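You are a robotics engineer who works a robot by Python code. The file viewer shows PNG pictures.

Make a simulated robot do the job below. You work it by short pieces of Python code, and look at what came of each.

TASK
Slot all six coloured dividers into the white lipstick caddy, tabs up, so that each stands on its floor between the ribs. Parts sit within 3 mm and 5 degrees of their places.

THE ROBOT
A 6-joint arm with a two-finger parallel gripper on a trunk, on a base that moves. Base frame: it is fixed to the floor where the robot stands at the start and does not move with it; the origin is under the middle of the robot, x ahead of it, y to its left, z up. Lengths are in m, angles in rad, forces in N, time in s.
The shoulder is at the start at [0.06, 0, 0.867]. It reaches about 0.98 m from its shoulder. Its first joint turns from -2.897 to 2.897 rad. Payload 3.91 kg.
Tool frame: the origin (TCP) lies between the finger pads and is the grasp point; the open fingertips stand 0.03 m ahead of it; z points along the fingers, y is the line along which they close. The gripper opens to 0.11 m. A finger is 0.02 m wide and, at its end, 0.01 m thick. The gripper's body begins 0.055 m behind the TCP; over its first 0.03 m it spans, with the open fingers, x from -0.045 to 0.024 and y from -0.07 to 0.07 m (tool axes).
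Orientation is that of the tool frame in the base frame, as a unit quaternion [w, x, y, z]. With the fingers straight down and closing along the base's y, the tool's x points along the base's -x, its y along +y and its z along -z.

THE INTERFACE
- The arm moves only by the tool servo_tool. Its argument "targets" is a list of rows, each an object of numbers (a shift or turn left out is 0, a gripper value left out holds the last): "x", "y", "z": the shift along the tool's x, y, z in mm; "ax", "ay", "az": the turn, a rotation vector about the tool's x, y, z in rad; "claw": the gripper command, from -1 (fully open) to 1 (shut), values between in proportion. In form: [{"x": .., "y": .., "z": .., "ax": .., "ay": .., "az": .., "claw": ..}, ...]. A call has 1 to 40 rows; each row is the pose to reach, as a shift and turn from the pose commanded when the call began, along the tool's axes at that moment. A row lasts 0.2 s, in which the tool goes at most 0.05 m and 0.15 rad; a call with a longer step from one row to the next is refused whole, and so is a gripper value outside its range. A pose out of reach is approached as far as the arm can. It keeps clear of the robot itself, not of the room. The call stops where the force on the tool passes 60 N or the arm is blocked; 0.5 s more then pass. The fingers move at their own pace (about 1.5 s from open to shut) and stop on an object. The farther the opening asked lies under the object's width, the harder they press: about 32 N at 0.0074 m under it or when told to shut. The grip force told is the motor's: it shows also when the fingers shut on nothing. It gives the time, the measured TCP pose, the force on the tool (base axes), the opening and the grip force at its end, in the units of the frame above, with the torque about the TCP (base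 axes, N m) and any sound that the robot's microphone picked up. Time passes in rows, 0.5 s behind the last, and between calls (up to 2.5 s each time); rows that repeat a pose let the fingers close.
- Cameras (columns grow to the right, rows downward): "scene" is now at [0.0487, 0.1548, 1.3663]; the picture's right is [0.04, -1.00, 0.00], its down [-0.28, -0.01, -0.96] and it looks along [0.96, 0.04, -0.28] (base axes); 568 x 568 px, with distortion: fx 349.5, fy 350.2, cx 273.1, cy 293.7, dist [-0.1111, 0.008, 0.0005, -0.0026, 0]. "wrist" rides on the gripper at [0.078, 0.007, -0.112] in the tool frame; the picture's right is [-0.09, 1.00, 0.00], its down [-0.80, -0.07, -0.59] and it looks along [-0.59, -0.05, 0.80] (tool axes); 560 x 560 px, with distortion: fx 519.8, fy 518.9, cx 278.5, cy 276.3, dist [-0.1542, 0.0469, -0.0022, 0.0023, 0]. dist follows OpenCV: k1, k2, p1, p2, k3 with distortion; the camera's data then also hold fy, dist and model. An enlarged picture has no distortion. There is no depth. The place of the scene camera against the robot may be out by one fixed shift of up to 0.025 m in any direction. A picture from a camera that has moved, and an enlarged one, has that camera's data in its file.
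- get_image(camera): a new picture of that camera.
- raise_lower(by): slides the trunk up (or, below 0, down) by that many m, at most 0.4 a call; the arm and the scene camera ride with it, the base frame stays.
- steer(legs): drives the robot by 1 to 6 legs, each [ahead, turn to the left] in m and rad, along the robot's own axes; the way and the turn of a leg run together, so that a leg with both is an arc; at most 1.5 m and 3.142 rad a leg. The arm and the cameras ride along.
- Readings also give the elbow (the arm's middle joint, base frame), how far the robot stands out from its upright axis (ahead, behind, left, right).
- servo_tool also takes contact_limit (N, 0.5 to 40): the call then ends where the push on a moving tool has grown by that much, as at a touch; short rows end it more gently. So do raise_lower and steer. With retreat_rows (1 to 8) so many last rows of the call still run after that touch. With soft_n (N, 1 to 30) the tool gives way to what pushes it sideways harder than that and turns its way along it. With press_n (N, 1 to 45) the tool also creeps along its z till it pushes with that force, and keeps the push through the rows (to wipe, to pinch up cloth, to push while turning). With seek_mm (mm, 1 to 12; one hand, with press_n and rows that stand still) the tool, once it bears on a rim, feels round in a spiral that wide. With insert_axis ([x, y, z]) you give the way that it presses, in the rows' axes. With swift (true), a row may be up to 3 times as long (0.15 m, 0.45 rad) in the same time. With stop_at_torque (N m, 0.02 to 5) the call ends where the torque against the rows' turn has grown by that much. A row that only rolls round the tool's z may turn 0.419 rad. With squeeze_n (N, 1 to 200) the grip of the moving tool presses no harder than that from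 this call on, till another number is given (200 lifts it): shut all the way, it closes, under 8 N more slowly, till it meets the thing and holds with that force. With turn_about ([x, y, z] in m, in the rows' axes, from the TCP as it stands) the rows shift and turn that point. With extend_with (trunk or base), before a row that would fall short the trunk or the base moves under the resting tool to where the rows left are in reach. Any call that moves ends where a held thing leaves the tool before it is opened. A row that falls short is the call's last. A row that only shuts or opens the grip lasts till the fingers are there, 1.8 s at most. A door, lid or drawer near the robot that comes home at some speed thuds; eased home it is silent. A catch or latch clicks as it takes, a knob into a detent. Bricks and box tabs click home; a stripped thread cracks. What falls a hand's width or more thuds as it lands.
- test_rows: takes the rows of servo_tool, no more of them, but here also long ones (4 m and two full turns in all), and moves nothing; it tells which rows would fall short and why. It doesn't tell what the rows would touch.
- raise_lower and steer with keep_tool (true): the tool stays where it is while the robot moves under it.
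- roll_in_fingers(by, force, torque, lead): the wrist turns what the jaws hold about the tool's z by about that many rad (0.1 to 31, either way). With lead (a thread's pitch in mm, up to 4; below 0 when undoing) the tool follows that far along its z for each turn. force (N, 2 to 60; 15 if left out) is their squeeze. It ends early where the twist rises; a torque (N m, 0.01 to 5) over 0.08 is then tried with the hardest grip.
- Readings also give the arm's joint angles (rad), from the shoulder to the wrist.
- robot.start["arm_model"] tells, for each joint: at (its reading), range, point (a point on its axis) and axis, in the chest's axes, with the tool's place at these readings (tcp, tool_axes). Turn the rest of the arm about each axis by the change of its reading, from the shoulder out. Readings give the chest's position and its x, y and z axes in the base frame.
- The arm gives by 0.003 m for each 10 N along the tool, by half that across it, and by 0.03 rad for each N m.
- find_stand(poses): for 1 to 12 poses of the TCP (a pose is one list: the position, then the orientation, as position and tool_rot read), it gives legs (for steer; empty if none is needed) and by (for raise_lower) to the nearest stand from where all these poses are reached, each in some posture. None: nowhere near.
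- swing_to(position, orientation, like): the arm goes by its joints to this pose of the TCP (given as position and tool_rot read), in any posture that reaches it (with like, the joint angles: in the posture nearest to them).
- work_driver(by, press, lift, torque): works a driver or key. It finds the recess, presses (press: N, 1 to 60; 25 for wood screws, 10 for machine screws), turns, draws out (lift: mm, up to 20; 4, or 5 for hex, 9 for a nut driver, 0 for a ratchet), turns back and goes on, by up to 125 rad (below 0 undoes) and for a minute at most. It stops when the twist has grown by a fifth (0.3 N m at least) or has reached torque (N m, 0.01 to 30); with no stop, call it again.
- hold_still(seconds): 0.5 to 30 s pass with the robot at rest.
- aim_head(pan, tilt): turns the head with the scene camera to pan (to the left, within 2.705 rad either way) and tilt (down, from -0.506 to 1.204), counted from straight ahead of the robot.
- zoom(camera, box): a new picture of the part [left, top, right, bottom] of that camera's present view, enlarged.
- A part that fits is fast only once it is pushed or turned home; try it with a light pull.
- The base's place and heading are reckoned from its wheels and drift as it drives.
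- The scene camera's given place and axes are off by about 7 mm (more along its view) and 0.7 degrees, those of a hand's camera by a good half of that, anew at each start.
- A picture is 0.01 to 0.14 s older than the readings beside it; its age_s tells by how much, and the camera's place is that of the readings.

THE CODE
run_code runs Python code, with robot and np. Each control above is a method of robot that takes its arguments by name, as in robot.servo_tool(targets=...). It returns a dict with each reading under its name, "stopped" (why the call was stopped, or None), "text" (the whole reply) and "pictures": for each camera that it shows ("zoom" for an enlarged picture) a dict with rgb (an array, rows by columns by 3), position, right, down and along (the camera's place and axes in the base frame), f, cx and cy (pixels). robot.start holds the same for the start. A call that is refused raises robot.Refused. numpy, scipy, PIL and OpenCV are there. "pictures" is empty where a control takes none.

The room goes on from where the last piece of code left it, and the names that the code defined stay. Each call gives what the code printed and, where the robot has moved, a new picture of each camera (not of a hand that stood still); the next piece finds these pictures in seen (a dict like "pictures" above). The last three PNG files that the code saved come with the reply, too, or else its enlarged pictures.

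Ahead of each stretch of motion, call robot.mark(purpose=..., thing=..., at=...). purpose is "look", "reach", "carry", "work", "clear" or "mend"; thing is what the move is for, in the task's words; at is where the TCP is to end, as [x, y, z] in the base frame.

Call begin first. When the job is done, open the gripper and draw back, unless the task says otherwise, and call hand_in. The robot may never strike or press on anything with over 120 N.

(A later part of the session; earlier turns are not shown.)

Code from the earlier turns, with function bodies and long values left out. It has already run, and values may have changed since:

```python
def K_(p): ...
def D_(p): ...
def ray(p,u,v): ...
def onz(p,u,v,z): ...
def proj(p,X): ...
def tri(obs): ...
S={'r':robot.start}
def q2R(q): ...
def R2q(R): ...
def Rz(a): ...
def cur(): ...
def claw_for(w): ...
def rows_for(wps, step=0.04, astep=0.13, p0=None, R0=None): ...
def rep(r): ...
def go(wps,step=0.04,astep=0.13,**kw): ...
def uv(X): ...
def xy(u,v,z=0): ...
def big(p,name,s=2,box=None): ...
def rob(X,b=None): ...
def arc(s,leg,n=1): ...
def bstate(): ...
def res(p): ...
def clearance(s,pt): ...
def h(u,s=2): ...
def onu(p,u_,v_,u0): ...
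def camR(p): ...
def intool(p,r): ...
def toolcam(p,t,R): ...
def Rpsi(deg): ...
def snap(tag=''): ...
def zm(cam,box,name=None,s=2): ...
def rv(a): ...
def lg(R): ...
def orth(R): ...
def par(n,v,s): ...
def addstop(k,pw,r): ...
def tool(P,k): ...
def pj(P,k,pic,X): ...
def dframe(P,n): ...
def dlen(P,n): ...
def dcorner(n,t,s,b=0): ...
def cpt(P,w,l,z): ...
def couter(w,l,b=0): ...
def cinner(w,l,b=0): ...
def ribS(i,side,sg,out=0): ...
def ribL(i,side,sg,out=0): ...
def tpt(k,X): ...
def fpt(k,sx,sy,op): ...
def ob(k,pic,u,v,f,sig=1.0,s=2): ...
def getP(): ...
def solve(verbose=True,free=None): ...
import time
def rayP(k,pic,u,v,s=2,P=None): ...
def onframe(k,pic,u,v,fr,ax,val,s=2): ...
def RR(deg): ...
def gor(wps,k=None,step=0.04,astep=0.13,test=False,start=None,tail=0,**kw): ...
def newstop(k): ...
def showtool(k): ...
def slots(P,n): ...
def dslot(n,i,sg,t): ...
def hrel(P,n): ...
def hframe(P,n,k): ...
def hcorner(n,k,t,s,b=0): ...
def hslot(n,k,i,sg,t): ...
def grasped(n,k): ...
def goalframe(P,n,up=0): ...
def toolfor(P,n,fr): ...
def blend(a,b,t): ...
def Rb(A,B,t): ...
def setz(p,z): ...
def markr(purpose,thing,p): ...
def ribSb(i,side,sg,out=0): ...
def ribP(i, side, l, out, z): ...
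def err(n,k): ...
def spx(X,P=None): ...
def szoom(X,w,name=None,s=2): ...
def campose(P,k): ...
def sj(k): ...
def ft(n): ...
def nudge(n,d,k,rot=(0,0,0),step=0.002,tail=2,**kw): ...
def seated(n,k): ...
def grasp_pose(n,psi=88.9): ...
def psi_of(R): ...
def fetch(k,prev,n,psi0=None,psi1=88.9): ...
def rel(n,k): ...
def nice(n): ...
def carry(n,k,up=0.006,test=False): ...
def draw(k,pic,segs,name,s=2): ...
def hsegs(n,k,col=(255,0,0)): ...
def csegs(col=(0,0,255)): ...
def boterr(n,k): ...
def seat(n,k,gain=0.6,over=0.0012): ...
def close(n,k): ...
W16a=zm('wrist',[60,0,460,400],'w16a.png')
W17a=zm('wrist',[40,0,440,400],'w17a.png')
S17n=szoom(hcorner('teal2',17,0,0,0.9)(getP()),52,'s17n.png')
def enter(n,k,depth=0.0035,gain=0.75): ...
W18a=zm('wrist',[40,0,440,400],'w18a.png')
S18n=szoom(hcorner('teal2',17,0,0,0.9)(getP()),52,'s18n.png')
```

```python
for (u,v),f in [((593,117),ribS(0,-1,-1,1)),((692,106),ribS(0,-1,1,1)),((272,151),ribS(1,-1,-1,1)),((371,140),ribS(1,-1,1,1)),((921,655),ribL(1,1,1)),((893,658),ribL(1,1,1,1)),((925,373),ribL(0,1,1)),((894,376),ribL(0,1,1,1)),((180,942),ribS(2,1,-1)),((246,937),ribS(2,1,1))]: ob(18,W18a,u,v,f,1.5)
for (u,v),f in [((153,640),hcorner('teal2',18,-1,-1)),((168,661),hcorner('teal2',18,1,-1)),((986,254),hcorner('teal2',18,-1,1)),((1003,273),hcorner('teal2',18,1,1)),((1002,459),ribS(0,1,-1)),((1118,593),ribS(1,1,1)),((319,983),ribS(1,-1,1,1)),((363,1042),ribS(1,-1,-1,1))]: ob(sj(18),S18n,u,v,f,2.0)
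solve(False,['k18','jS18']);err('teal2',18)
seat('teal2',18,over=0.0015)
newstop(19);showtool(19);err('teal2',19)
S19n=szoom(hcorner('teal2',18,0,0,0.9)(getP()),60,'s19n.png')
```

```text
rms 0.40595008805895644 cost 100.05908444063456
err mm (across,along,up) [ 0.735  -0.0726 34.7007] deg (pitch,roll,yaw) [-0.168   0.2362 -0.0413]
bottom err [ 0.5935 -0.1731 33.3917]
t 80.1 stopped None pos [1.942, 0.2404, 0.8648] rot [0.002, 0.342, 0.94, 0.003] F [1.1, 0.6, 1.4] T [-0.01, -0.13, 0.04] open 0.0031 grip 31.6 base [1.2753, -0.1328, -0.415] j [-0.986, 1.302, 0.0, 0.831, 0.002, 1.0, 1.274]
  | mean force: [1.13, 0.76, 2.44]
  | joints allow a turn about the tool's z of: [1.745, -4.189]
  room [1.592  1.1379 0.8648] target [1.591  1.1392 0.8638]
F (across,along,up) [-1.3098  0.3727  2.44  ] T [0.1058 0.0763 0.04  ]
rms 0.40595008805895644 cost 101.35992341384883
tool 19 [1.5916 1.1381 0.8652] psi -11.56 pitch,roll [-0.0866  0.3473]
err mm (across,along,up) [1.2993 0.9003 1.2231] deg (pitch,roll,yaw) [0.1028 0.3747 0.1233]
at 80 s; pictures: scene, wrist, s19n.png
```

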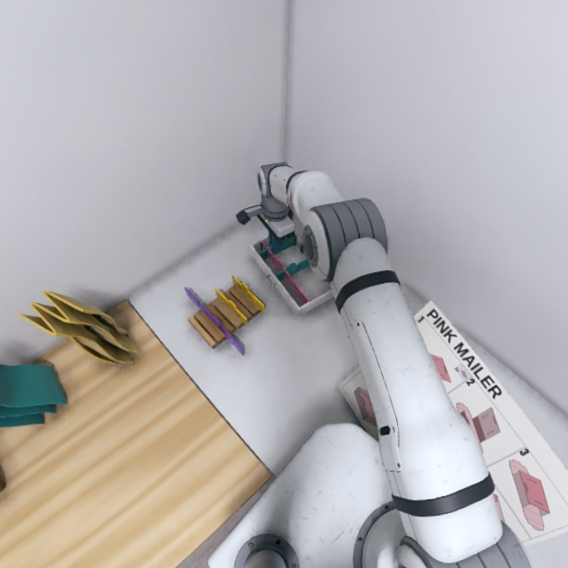

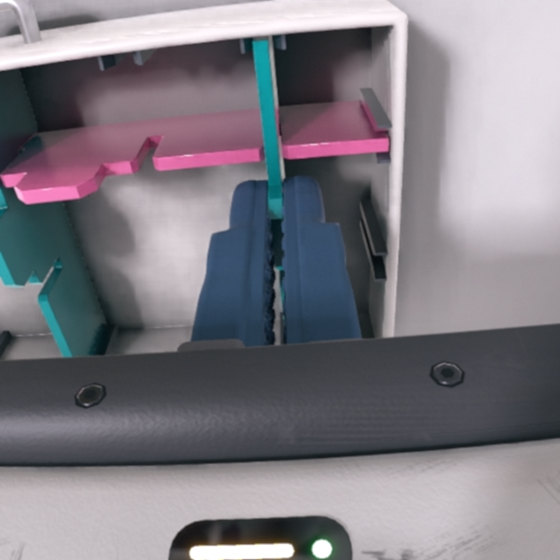

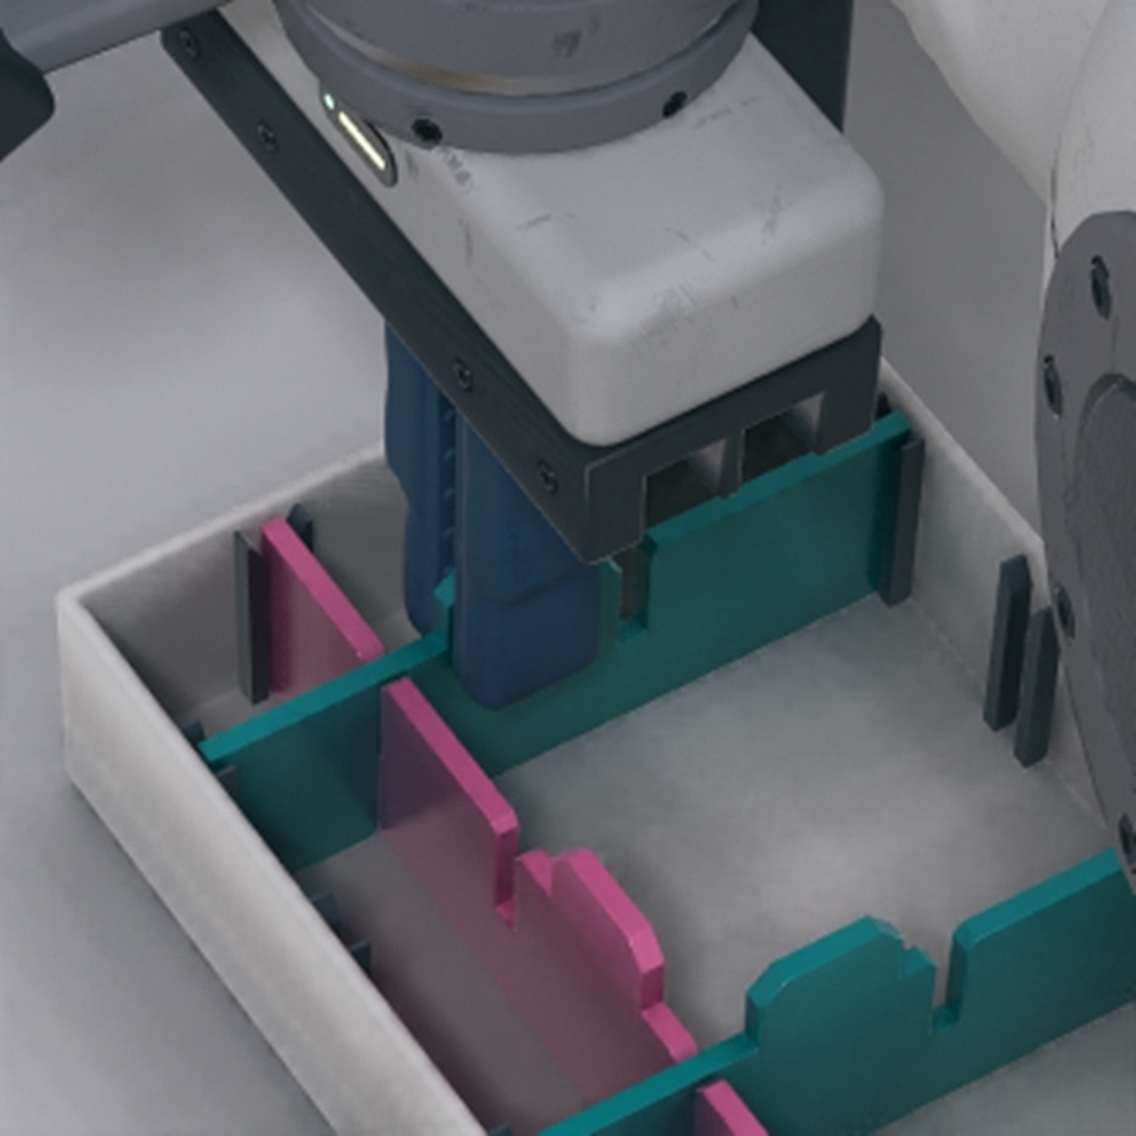

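```python
_rows_for=rows_for
def rows_for(*a,**k):
    rows=_rows_for(*a,**k);prev=np.zeros(3)
    for r in rows:
        v=np.array([r['ax'],r['ay'],r['az']]);n=np.linalg.norm(v)
        if n>1e-6:
            w=v*(1-2*np.pi/n)
            if np.linalg.norm(w-prev)<np.linalg.norm(v-prev): v=w
        r['ax'],r['ay'],r['az']=[float(t) for t in v];prev=v
    return rows
fetch(19,'teal divider','purple')
newstop(20);showtool(20);rel('purple',20)
W20a=zm('wrist',[20,0,420,400],'w20a.png')
S20=zm('scene',[168,266,273,371],'s20.png')
```

```text
t 81.9 stopped None pos [1.9429, 0.2406, 0.8988] rot [-0.003, 0.343, 0.939, 0.0] F [0.1, -1.0, 0.4] T [-0.04, 0.03, 0.04] open 0.0181 grip 0.1 base [1.2753, -0.1328, -0.415] j [-0.986, 1.255, 0.0, 0.834, 0.005, 1.054, 1.271]
  | joints allow a turn about the tool's z of: [1.745, -4.189]
  room [1.5926 1.1385 0.8988] target [1.5916 1.1381 0.9   ]
t 85.6 stopped None pos [1.672, 0.2971, 0.872] rot [-0.003, -0.5, 0.866, 0.0] F [0.6, -0.3, -0.7] T [0.01, 0.0, -0.03] open 0.0181 grip 0.0 base [1.2752, -0.1327, -0.415] j [-1.337, 0.937, 0.0, 1.658, 0.005, 0.552, -0.127]
  | joints allow a turn about the tool's z of: [3.142, -2.793]
  room [1.3276 1.0589 0.872 ] target [1.3272 1.0586 0.8705]
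rms 0.40595008805895644 cost 101.4792638899041
tool 20 [1.3277 1.0591 0.872 ] psi 88.51 pitch,roll [0.2882 0.1922]
TCP in divider [  0.4603 -21.4693  28.9905]
at 86 s; pictures: scene, wrist, w20a.png, s20.png
```

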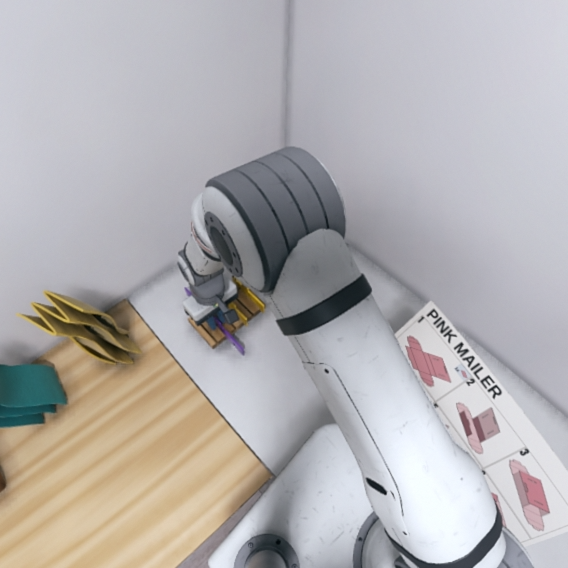

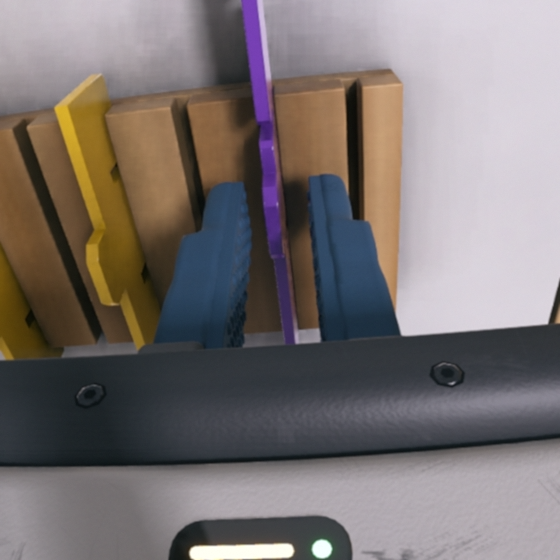

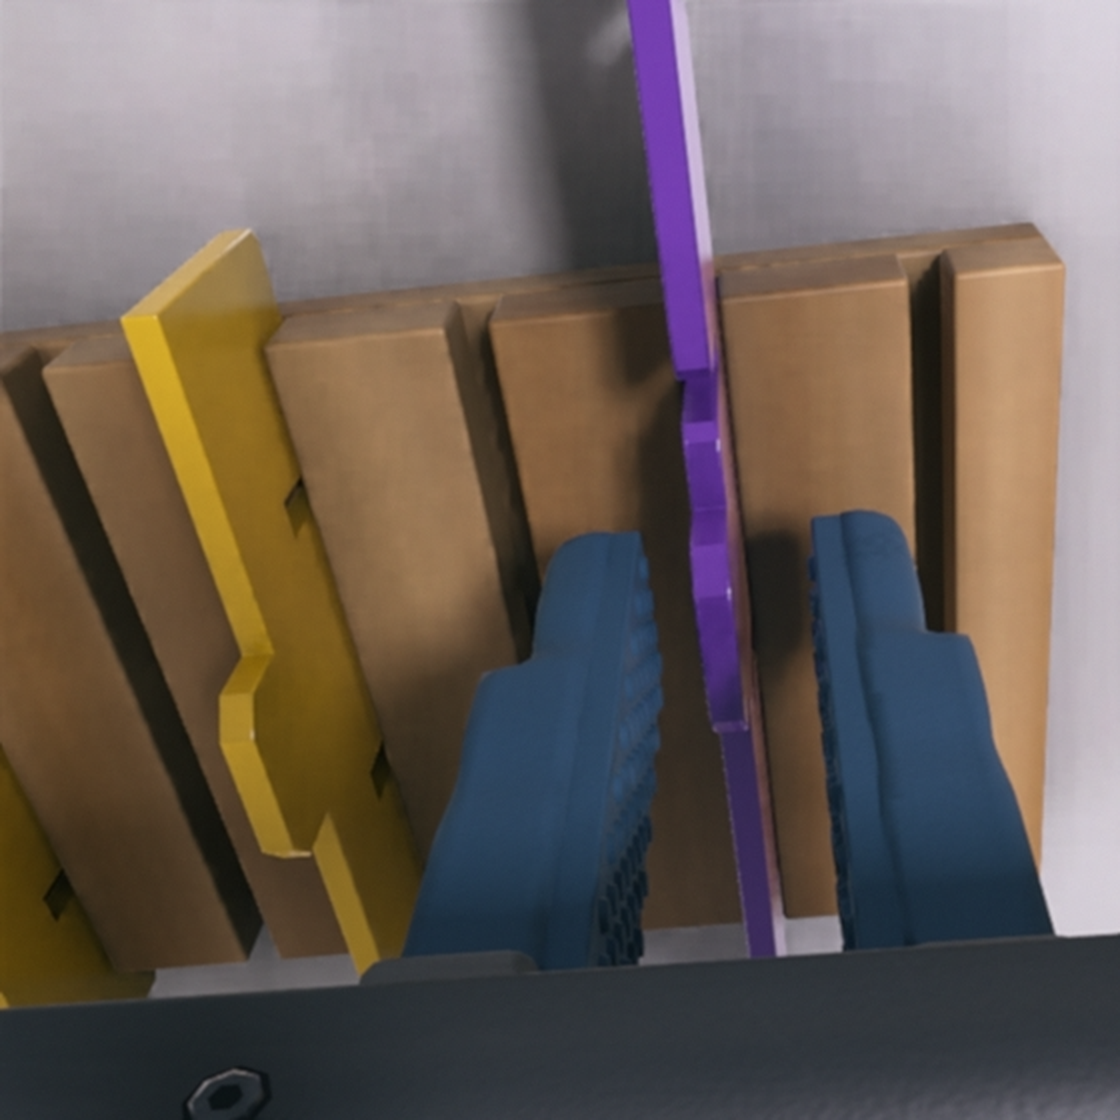

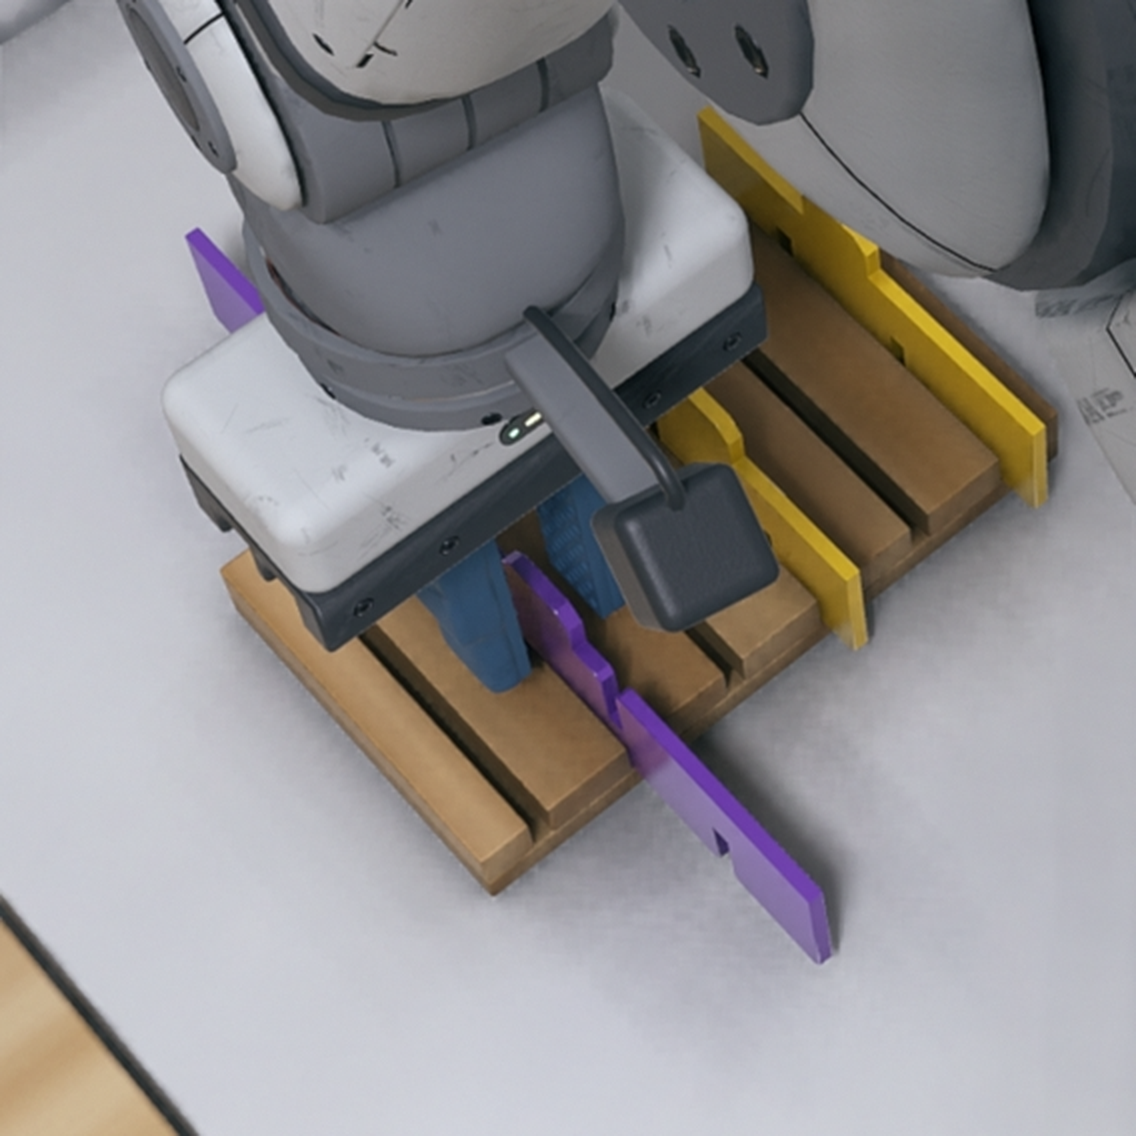

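```python
for (u,v),f in [((120,319),dcorner('yel1',1,-1)),((156,315),dcorner('yel1',-1,-1)),((674,371),dslot('purple',1,-1,1)),((711,368),dslot('purple',1,-1,-1))]: ob(20,W20a,u,v,f,1.2)
ob(sj(20),S20,531,676,fpt(20,1,1,0.0181),1.5);ob(sj(20),S20,186,235,dcorner('purple',-1,1));ob(sj(20),S20,807,902,dcorner('purple',-1,-1))
solve(False,['k20','jS20']);showtool(20)
close('purple',20)
newstop(21);showtool(21)
W21a=zm('wrist',[20,0,420,400],'w21a.png')
S21=zm('scene',[168,266,273,371],'s21.png')
```

```text
rms 0.40877899465686274 cost 111.07778107235728
tool 20 [1.326  1.059  0.8715] psi 88.52 pitch,roll [0.2973 0.274 ]
TCP in divider [ -1.2408 -21.5505  28.4708]
t 86.2 stopped None pos [1.6723, 0.2992, 0.8676] rot [-0.003, -0.5, 0.866, 0.0] F [0.4, 0.0, 0.4] T [-0.01, 0.0, 0.0] open 0.0033 grip 31.7 base [1.2752, -0.1327, -0.415] j [-1.335, 0.944, 0.0, 1.653, 0.005, 0.55, -0.127]
  | joints allow a turn about the tool's z of: [3.142, -2.793]
  room [1.3269 1.0609 0.8676] target [1.327 1.059 0.868]
rms 0.40877899465686274 cost 112.86595459740118
tool 21 [1.3274 1.0605 0.8681] psi 88.45 pitch,roll [0.2812 0.1864]
at 86 s; pictures: scene, wrist, w21a.png, s21.png
```

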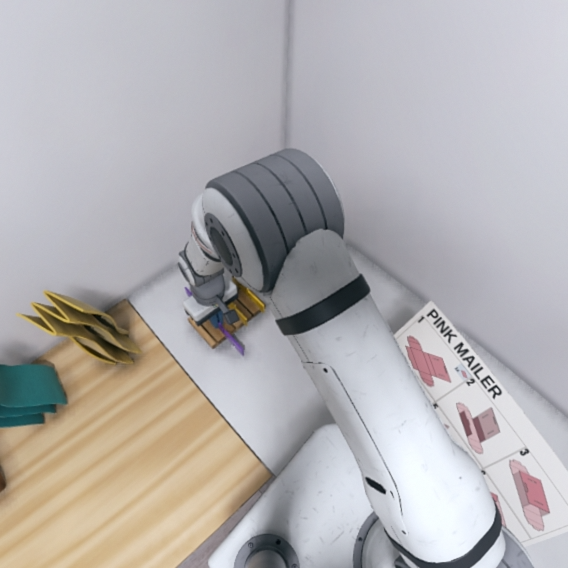

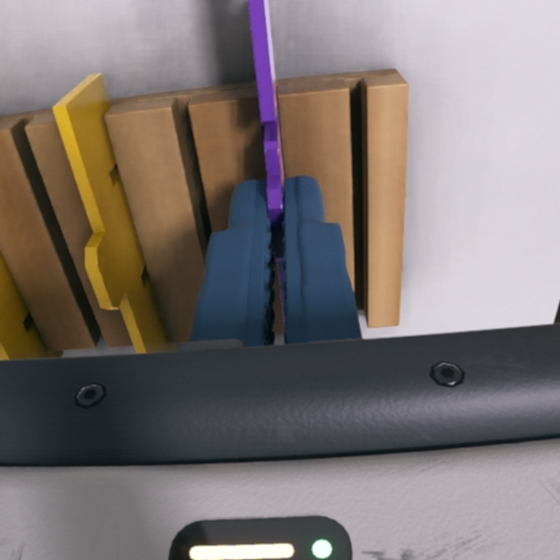

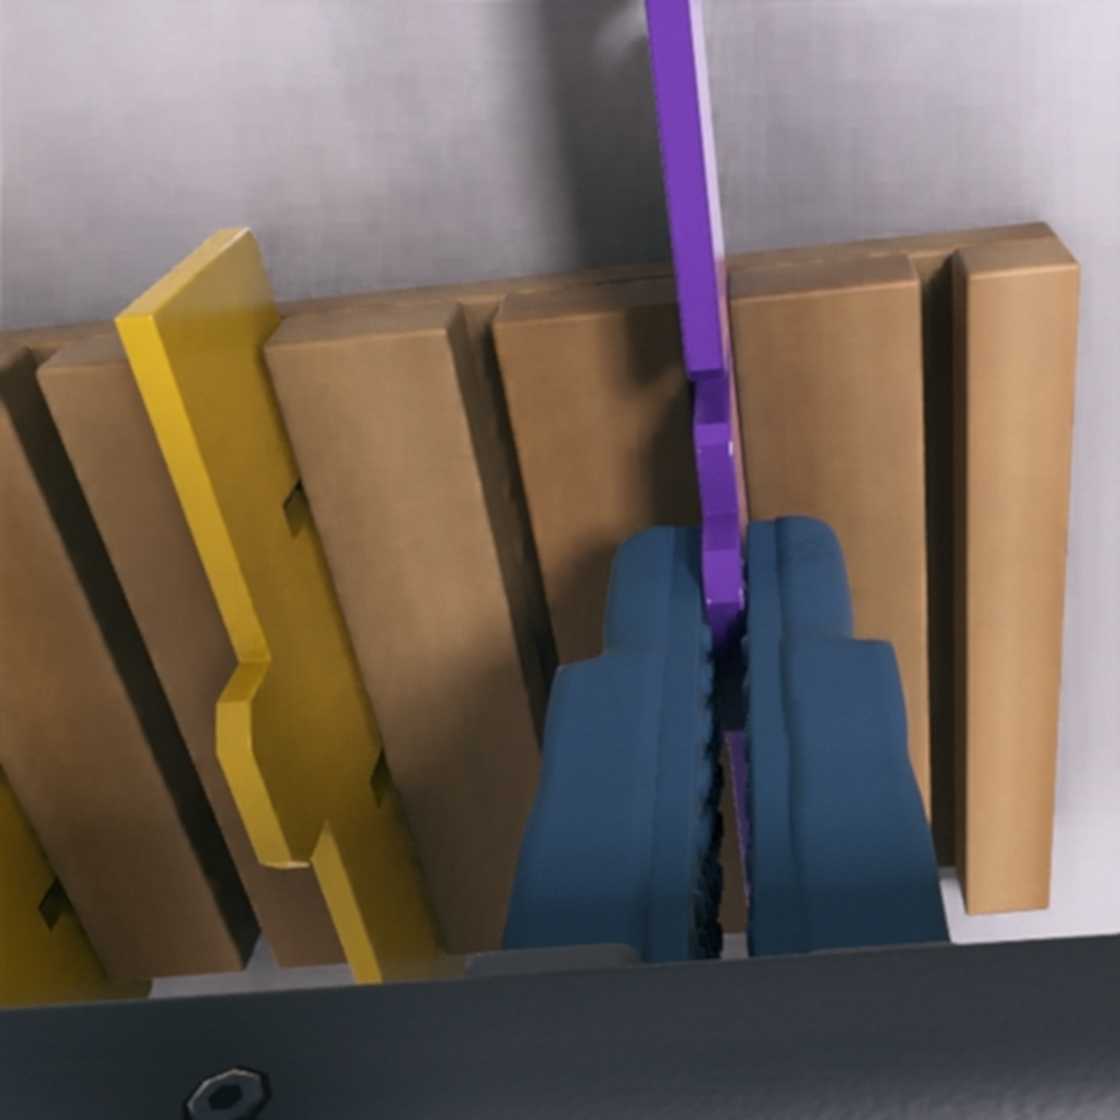

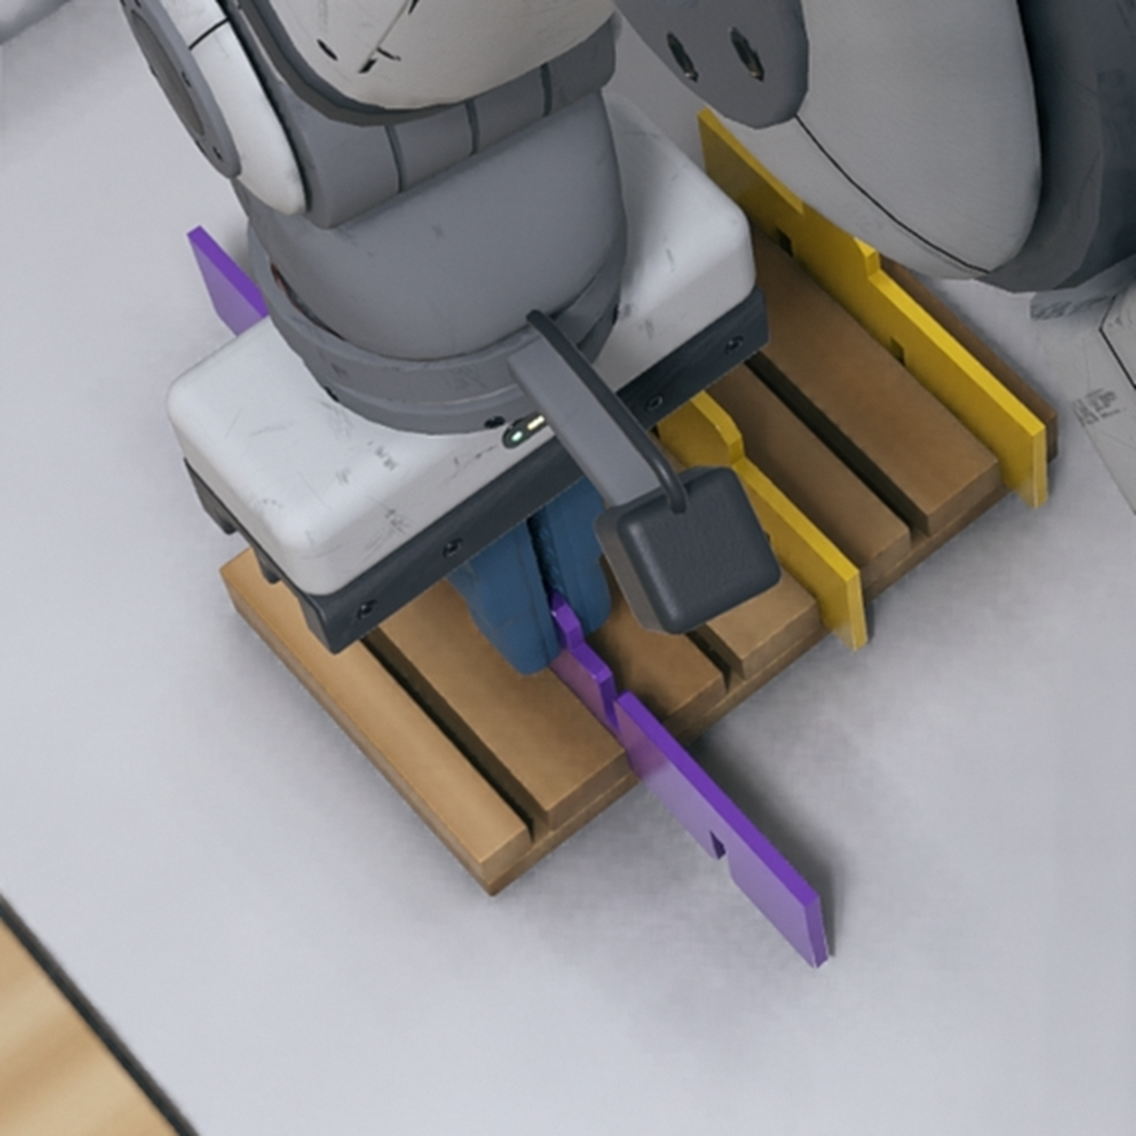

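```python
grasped('purple',21)
for (u,v),f in [((115,319),dcorner('yel1',1,-1)),((152,315),dcorner('yel1',-1,-1)),((686,373),hslot('purple',21,1,-1,1)),((723,370),hslot('purple',21,1,-1,-1))]: ob(21,W21a,u,v,f,1.2)
for (u,v),f in [((187,234),hcorner('purple',21,-1,1)),((199,227),hcorner('purple',21,1,1)),((803,906),hcorner('purple',21,-1,-1)),((817,897),hcorner('purple',21,1,-1)),((844,582),dcorner('yel1',-1,-1)),((1032,434),dcorner('yel2',-1,-1))]: ob(sj(21),S21,u,v,f,1.2)
solve(['h_purple'],['k20','k21','jS20','jS21','h_purple','d_purple']);showtool(21)
carry('purple',21,test=True)
```

```text
h_purple [-0.0001 -0.0206  0.0248  0.0052 -0.0007  0.0012] +- [0.0002 0.0002 0.0004 0.0016 0.0038 0.002 ]
rms 0.4080245830661614 cost 116.28079962234327
tool 21 [1.327  1.0601 0.8678] psi 88.46 pitch,roll [0.307  0.2074]
32 every row is in reach
at 86 s; pictures: scene, wrist
```

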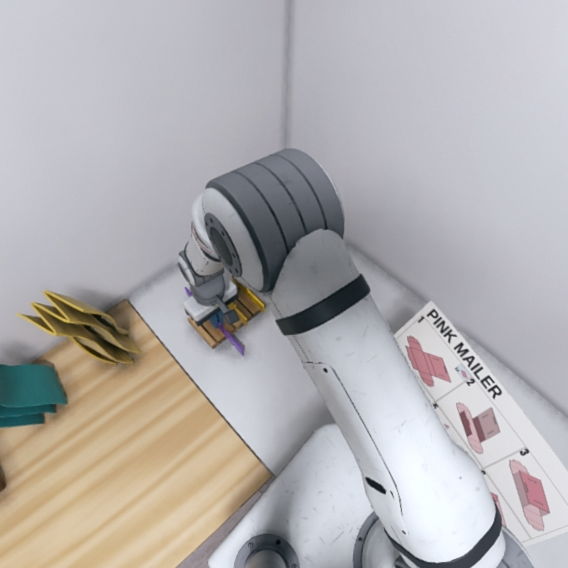

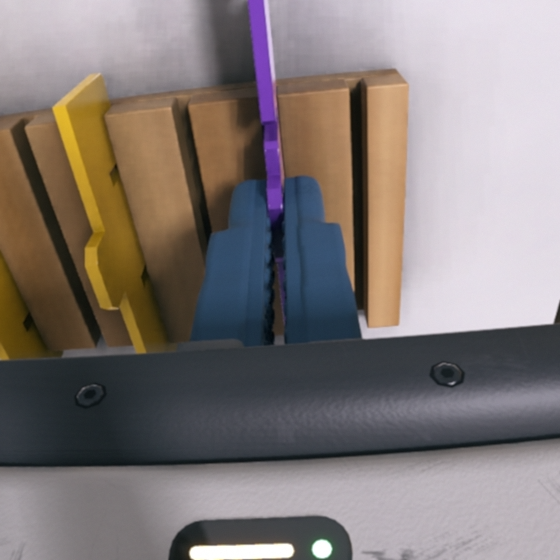

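```python
carry('purple',21)
newstop(22);showtool(22);err('purple',22)
W22a=zm('wrist',[80,0,480,400],'w22a.png')
S22=zm('scene',[243,220,348,325],'s22.png')
S22n=szoom(hcorner('purple',22,0,1,0.8)(getP()),48,'s22n.png')
```

```text
t 93.1 stopped None pos [1.9201, 0.1819, 0.9084] rot [-0.002, 0.906, 0.423, 0.001] F [0.1, 0.2, -1.1] T [0.05, 0.0, -0.02] open 0.003 grip 32.5 base [1.2753, -0.1328, -0.415] j [-0.929, 1.084, 0.0, 1.18, 0.005, 0.876, 2.782]
  | joints allow a turn about the tool's z of: [0.175, -5.76]
  room [1.6006 1.076  0.9084] target [1.6004 1.0737 0.9083]
rms 0.4080245830661614 cost 116.80562829490464
tool 22 [1.6007 1.0756 0.9079] psi -101.45 pitch,roll [ 0.1913 -0.1758]
err mm (across,along,up) [ 0.0722 -1.9073 43.8387] deg (pitch,roll,yaw) [ 0.1079 -0.2149  0.3131]
at 93 s; pictures: scene, wrist, w22a.png, s22.png, s22n.png
```

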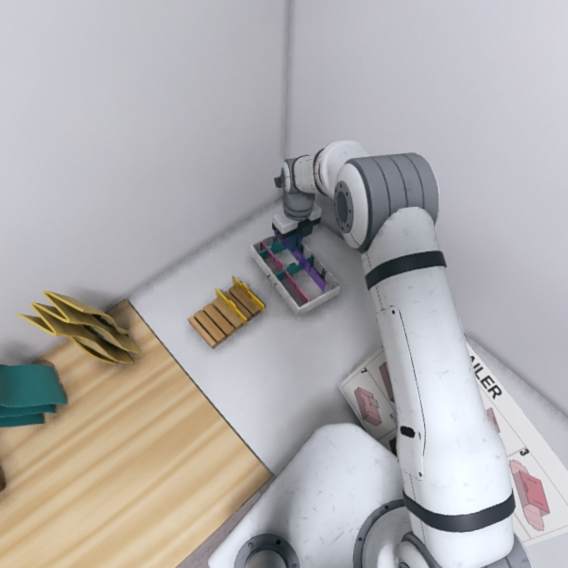

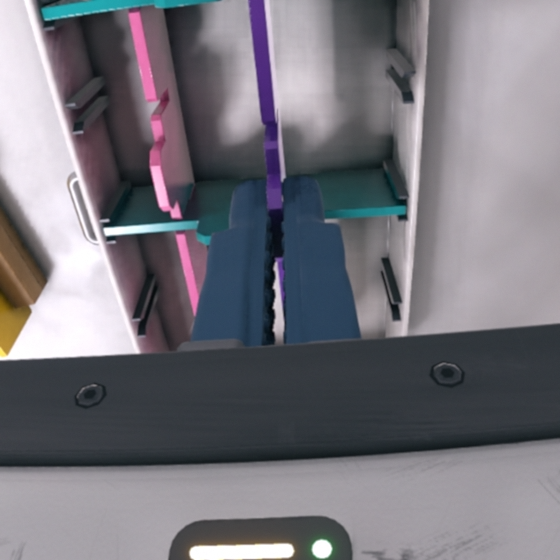

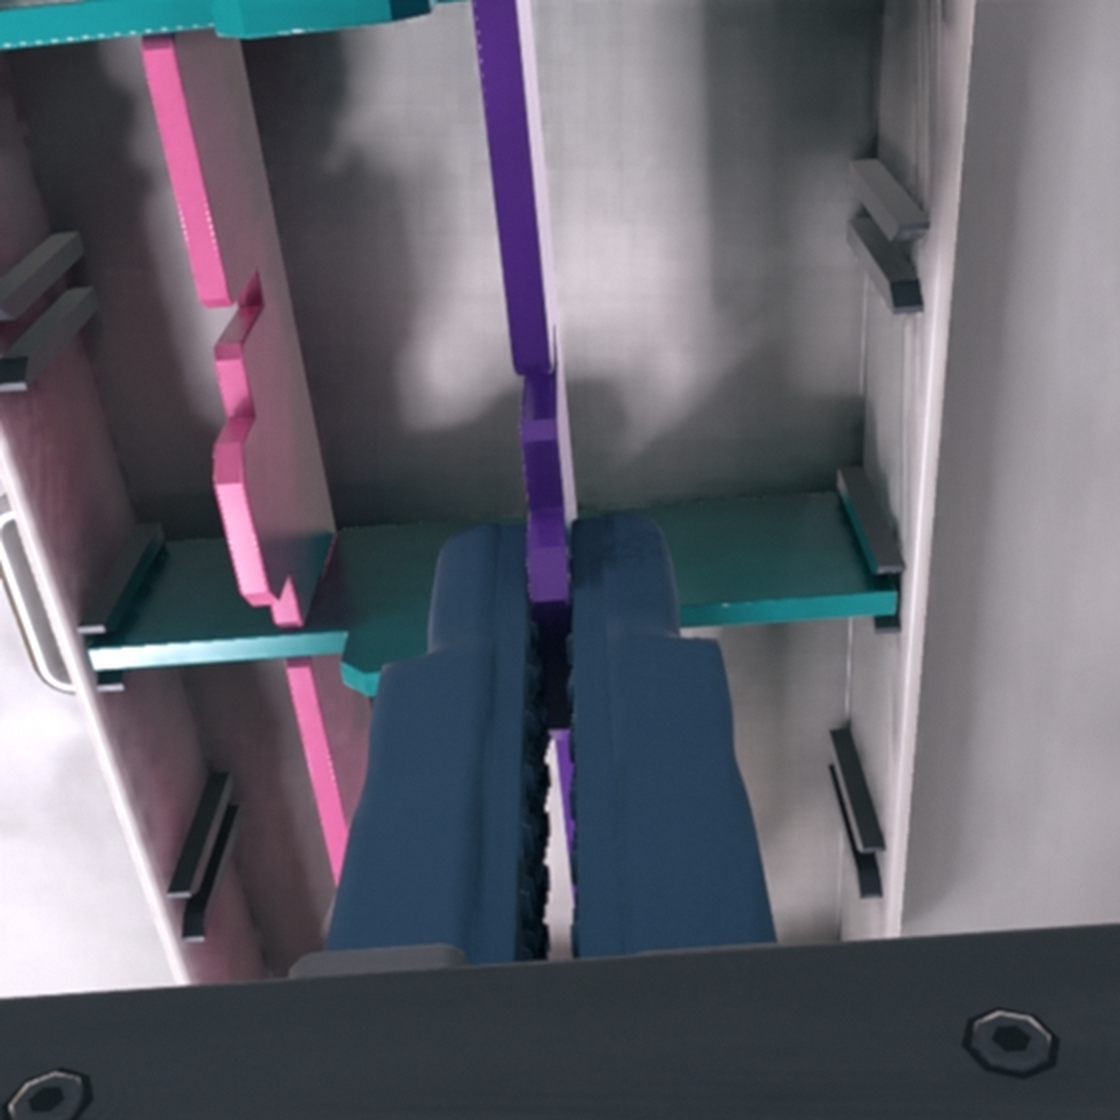

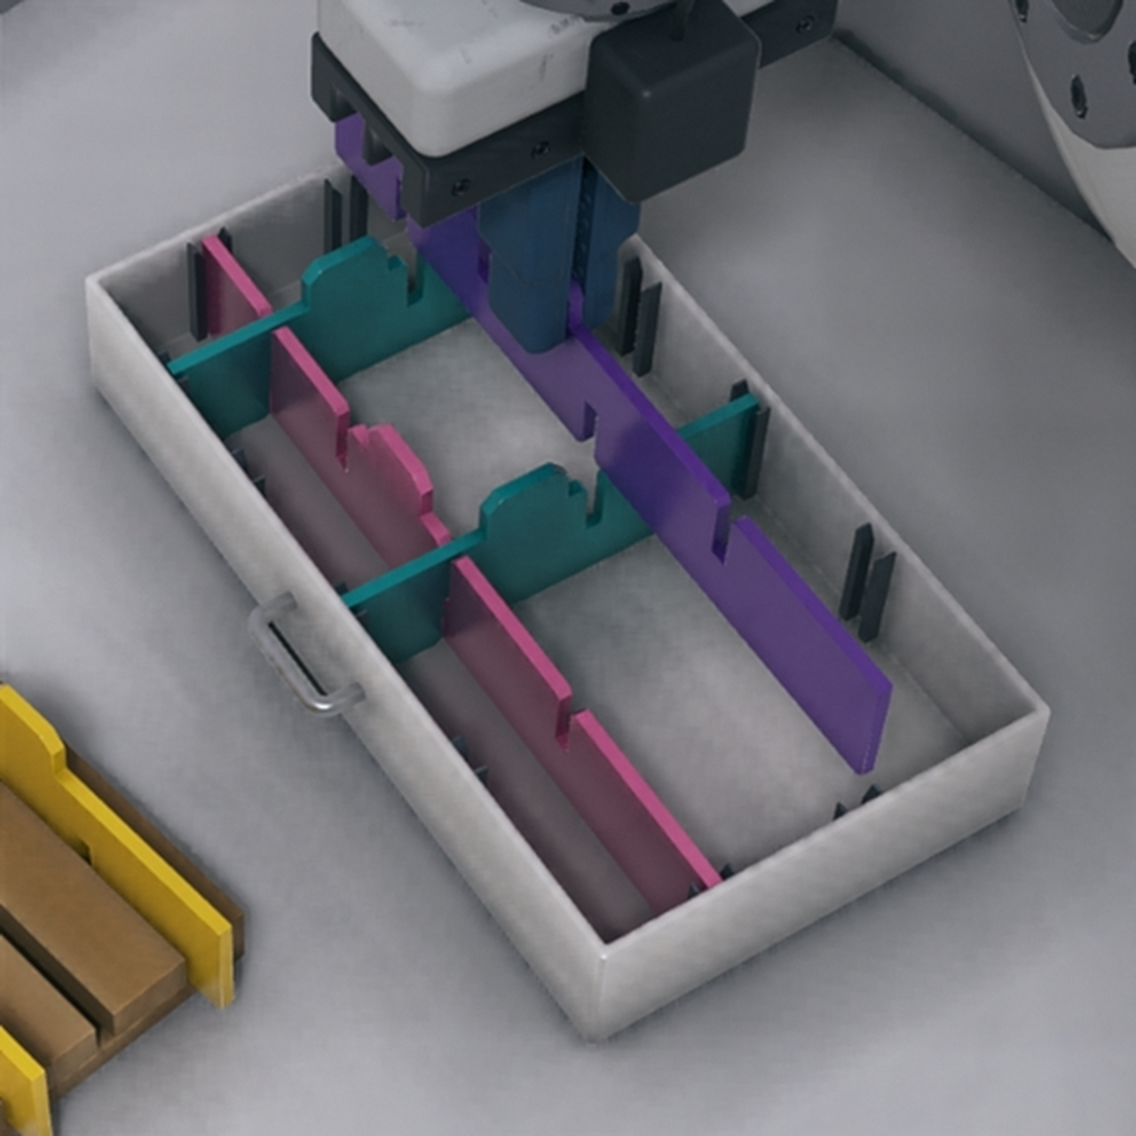

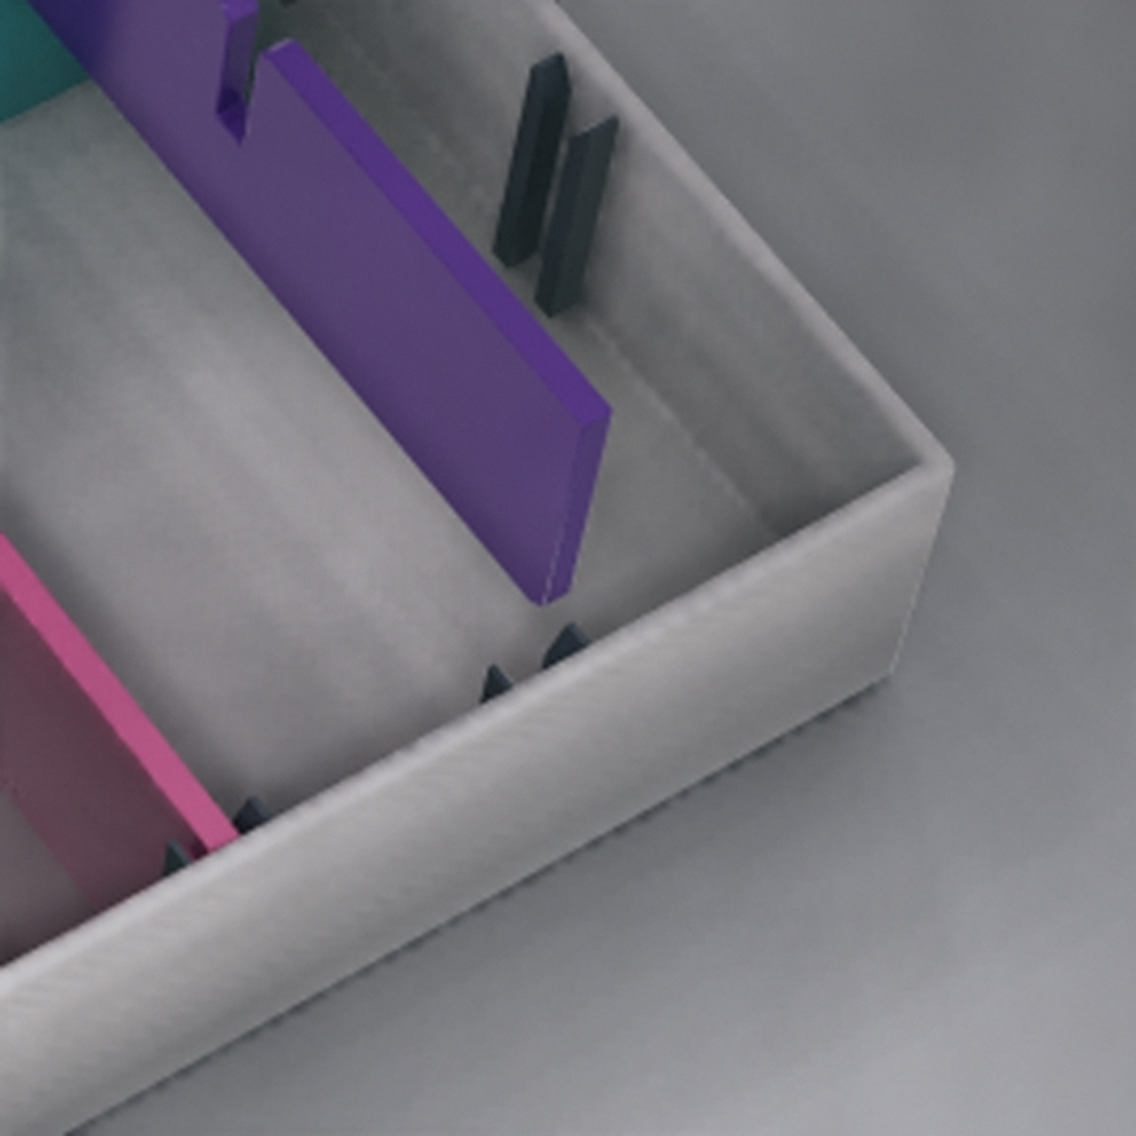

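```python
for (u,v),f in [((929,224),ribS(1,1,1)),((922,310),ribS(1,1,-1)),((893,313),ribS(1,1,-1,1)),((903,567),ribS(2,1,1)),((899,629),ribS(2,1,-1)),((875,631),ribS(2,1,-1,1)),((885,847),ribS(3,1,1)),((881,895),ribS(3,1,-1)),((861,897),ribS(3,1,-1,1)),((27,390),ribS(1,-1,-1,1)),((78,629),ribS(2,-1,1)),((103,627),ribS(2,-1,1,1)),((123,688),ribS(2,-1,-1,1)),((167,894),ribS(3,-1,1)),((182,941),ribS(3,-1,-1)),((204,939),ribS(3,-1,-1,1)),((852,161),ribP(1,1,2,1,1)),((838,469),ribP(2,1,2,1,1)),((831,731),ribP(3,1,2,1,1)),((78,232),ribP(1,-1,2,1,1)),((229,772),ribP(3,-1,2,1,1))]: ob(22,W22a,u,v,f,1.5)
for (u,v),f in [((582,426),hcorner('purple',22,1,1)),((612,410),hcorner('purple',22,-1,1)),((544,606),hcorner('purple',22,1,1,1)),((571,591),hcorner('purple',22,-1,1,1)),((493,664),ribL(1,-1,-1,1)),((572,621),ribL(1,-1,1,1)),((173,840),ribL(0,-1,-1,1)),((254,796),ribL(0,-1,1,1)),((564,51),ribS(3,1,1)),((619,114),ribS(3,1,-1))]: ob(sj(22),S22n,u,v,f,2.0)
t=time.time();solve(['C','CL','Ll']);print(time.time()-t);showtool(22);err('purple',22);print(boterr('purple',22)[0]*1000)
for k in (6,9): print(boterr('pink',k)[0]*1000)
```

```text
Ll [0.2302] +- [0.0004]
C [ 1.5839  1.056   0.8419 -0.2041] +- [0.0002 0.0002 0.0005 0.001 ]
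CL [0.2316] +- [0.0003]
rms 0.40430613110655494 cost 126.28156676035385
15.072043180465698
tool 22 [1.601  1.0758 0.9083] psi -101.45 pitch,roll [ 0.1881 -0.1452]
err mm (across,along,up) [-0.5719 -2.3963 44.3378] deg (pitch,roll,yaw) [ 0.1123 -0.1369  0.304 ]
[-0.4903 -2.3291 43.0072]
[ 0.3302  0.6602 36.282 ]
[-0.0913 -0.0928  0.0074]
at 93 s; pictures: none, as the robot has not moved
```

```python
def enter(n,k,depth=0.0035,gain=0.75,yaw=0):
    P=getP();p,R=tool(P,k);e,Q=boterr(n,k);print('bottom err',e*1000);R=Rz(np.radians(yaw))@R
    p0=p-Q@(e*[gain,gain,1]);cd=P['CD'][0]
    r=gor([(p0+[0,0,min(cd+0.003,e[2])],R,None,0.0045),(p0+[0,0,cd-depth],R,None,0.0022)],k,contact_limit=6);ft(n);return r
enter('purple',22,gain=0.85,yaw=-0.25,depth=0.003)
newstop(23);showtool(23);err('purple',23)
W23a=zm('wrist',[80,0,480,400],'w23a.png')
S23=zm('scene',[243,220,348,325],'s23.png')
S23n=szoom(hcorner('purple',22,0,1,0.8)(getP()),48,'s23n.png')
```

```text
bottom err [-0.4903 -2.3291 43.0072]
t 94.3 stopped None pos [1.9186, 0.1778, 0.8986] rot [-0.003, 0.908, 0.419, 0.001] F [0.7, 0.3, -0.3] T [0.04, -0.04, 0.0] open 0.003 grip 31.6 base [1.2752, -0.1328, -0.415] j [-0.927, 1.096, 0.0, 1.187, 0.007, 0.859, 2.787]
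  | joints allow a turn about the tool's z of: [0.175, -5.76]
  room [1.6013 1.0717 0.8986] target [1.6002 1.074  0.8991]
F (across,along,up) [-0.3411 -0.6809 -0.3   ] T [-0.0564  0.0047  0.    ]
rms 0.40430613110655494 cost 125.8182024696531
tool 23 [1.6008 1.0734 0.8982] psi -101.95 pitch,roll [ 0.1856 -0.2007]
err mm (across,along,up) [-0.6744 -0.0205 34.1754] deg (pitch,roll,yaw) [ 0.1141 -0.1929 -0.1992]
at 94 s; pictures: scene, wrist, w23a.png, s23.png, s23n.png
```

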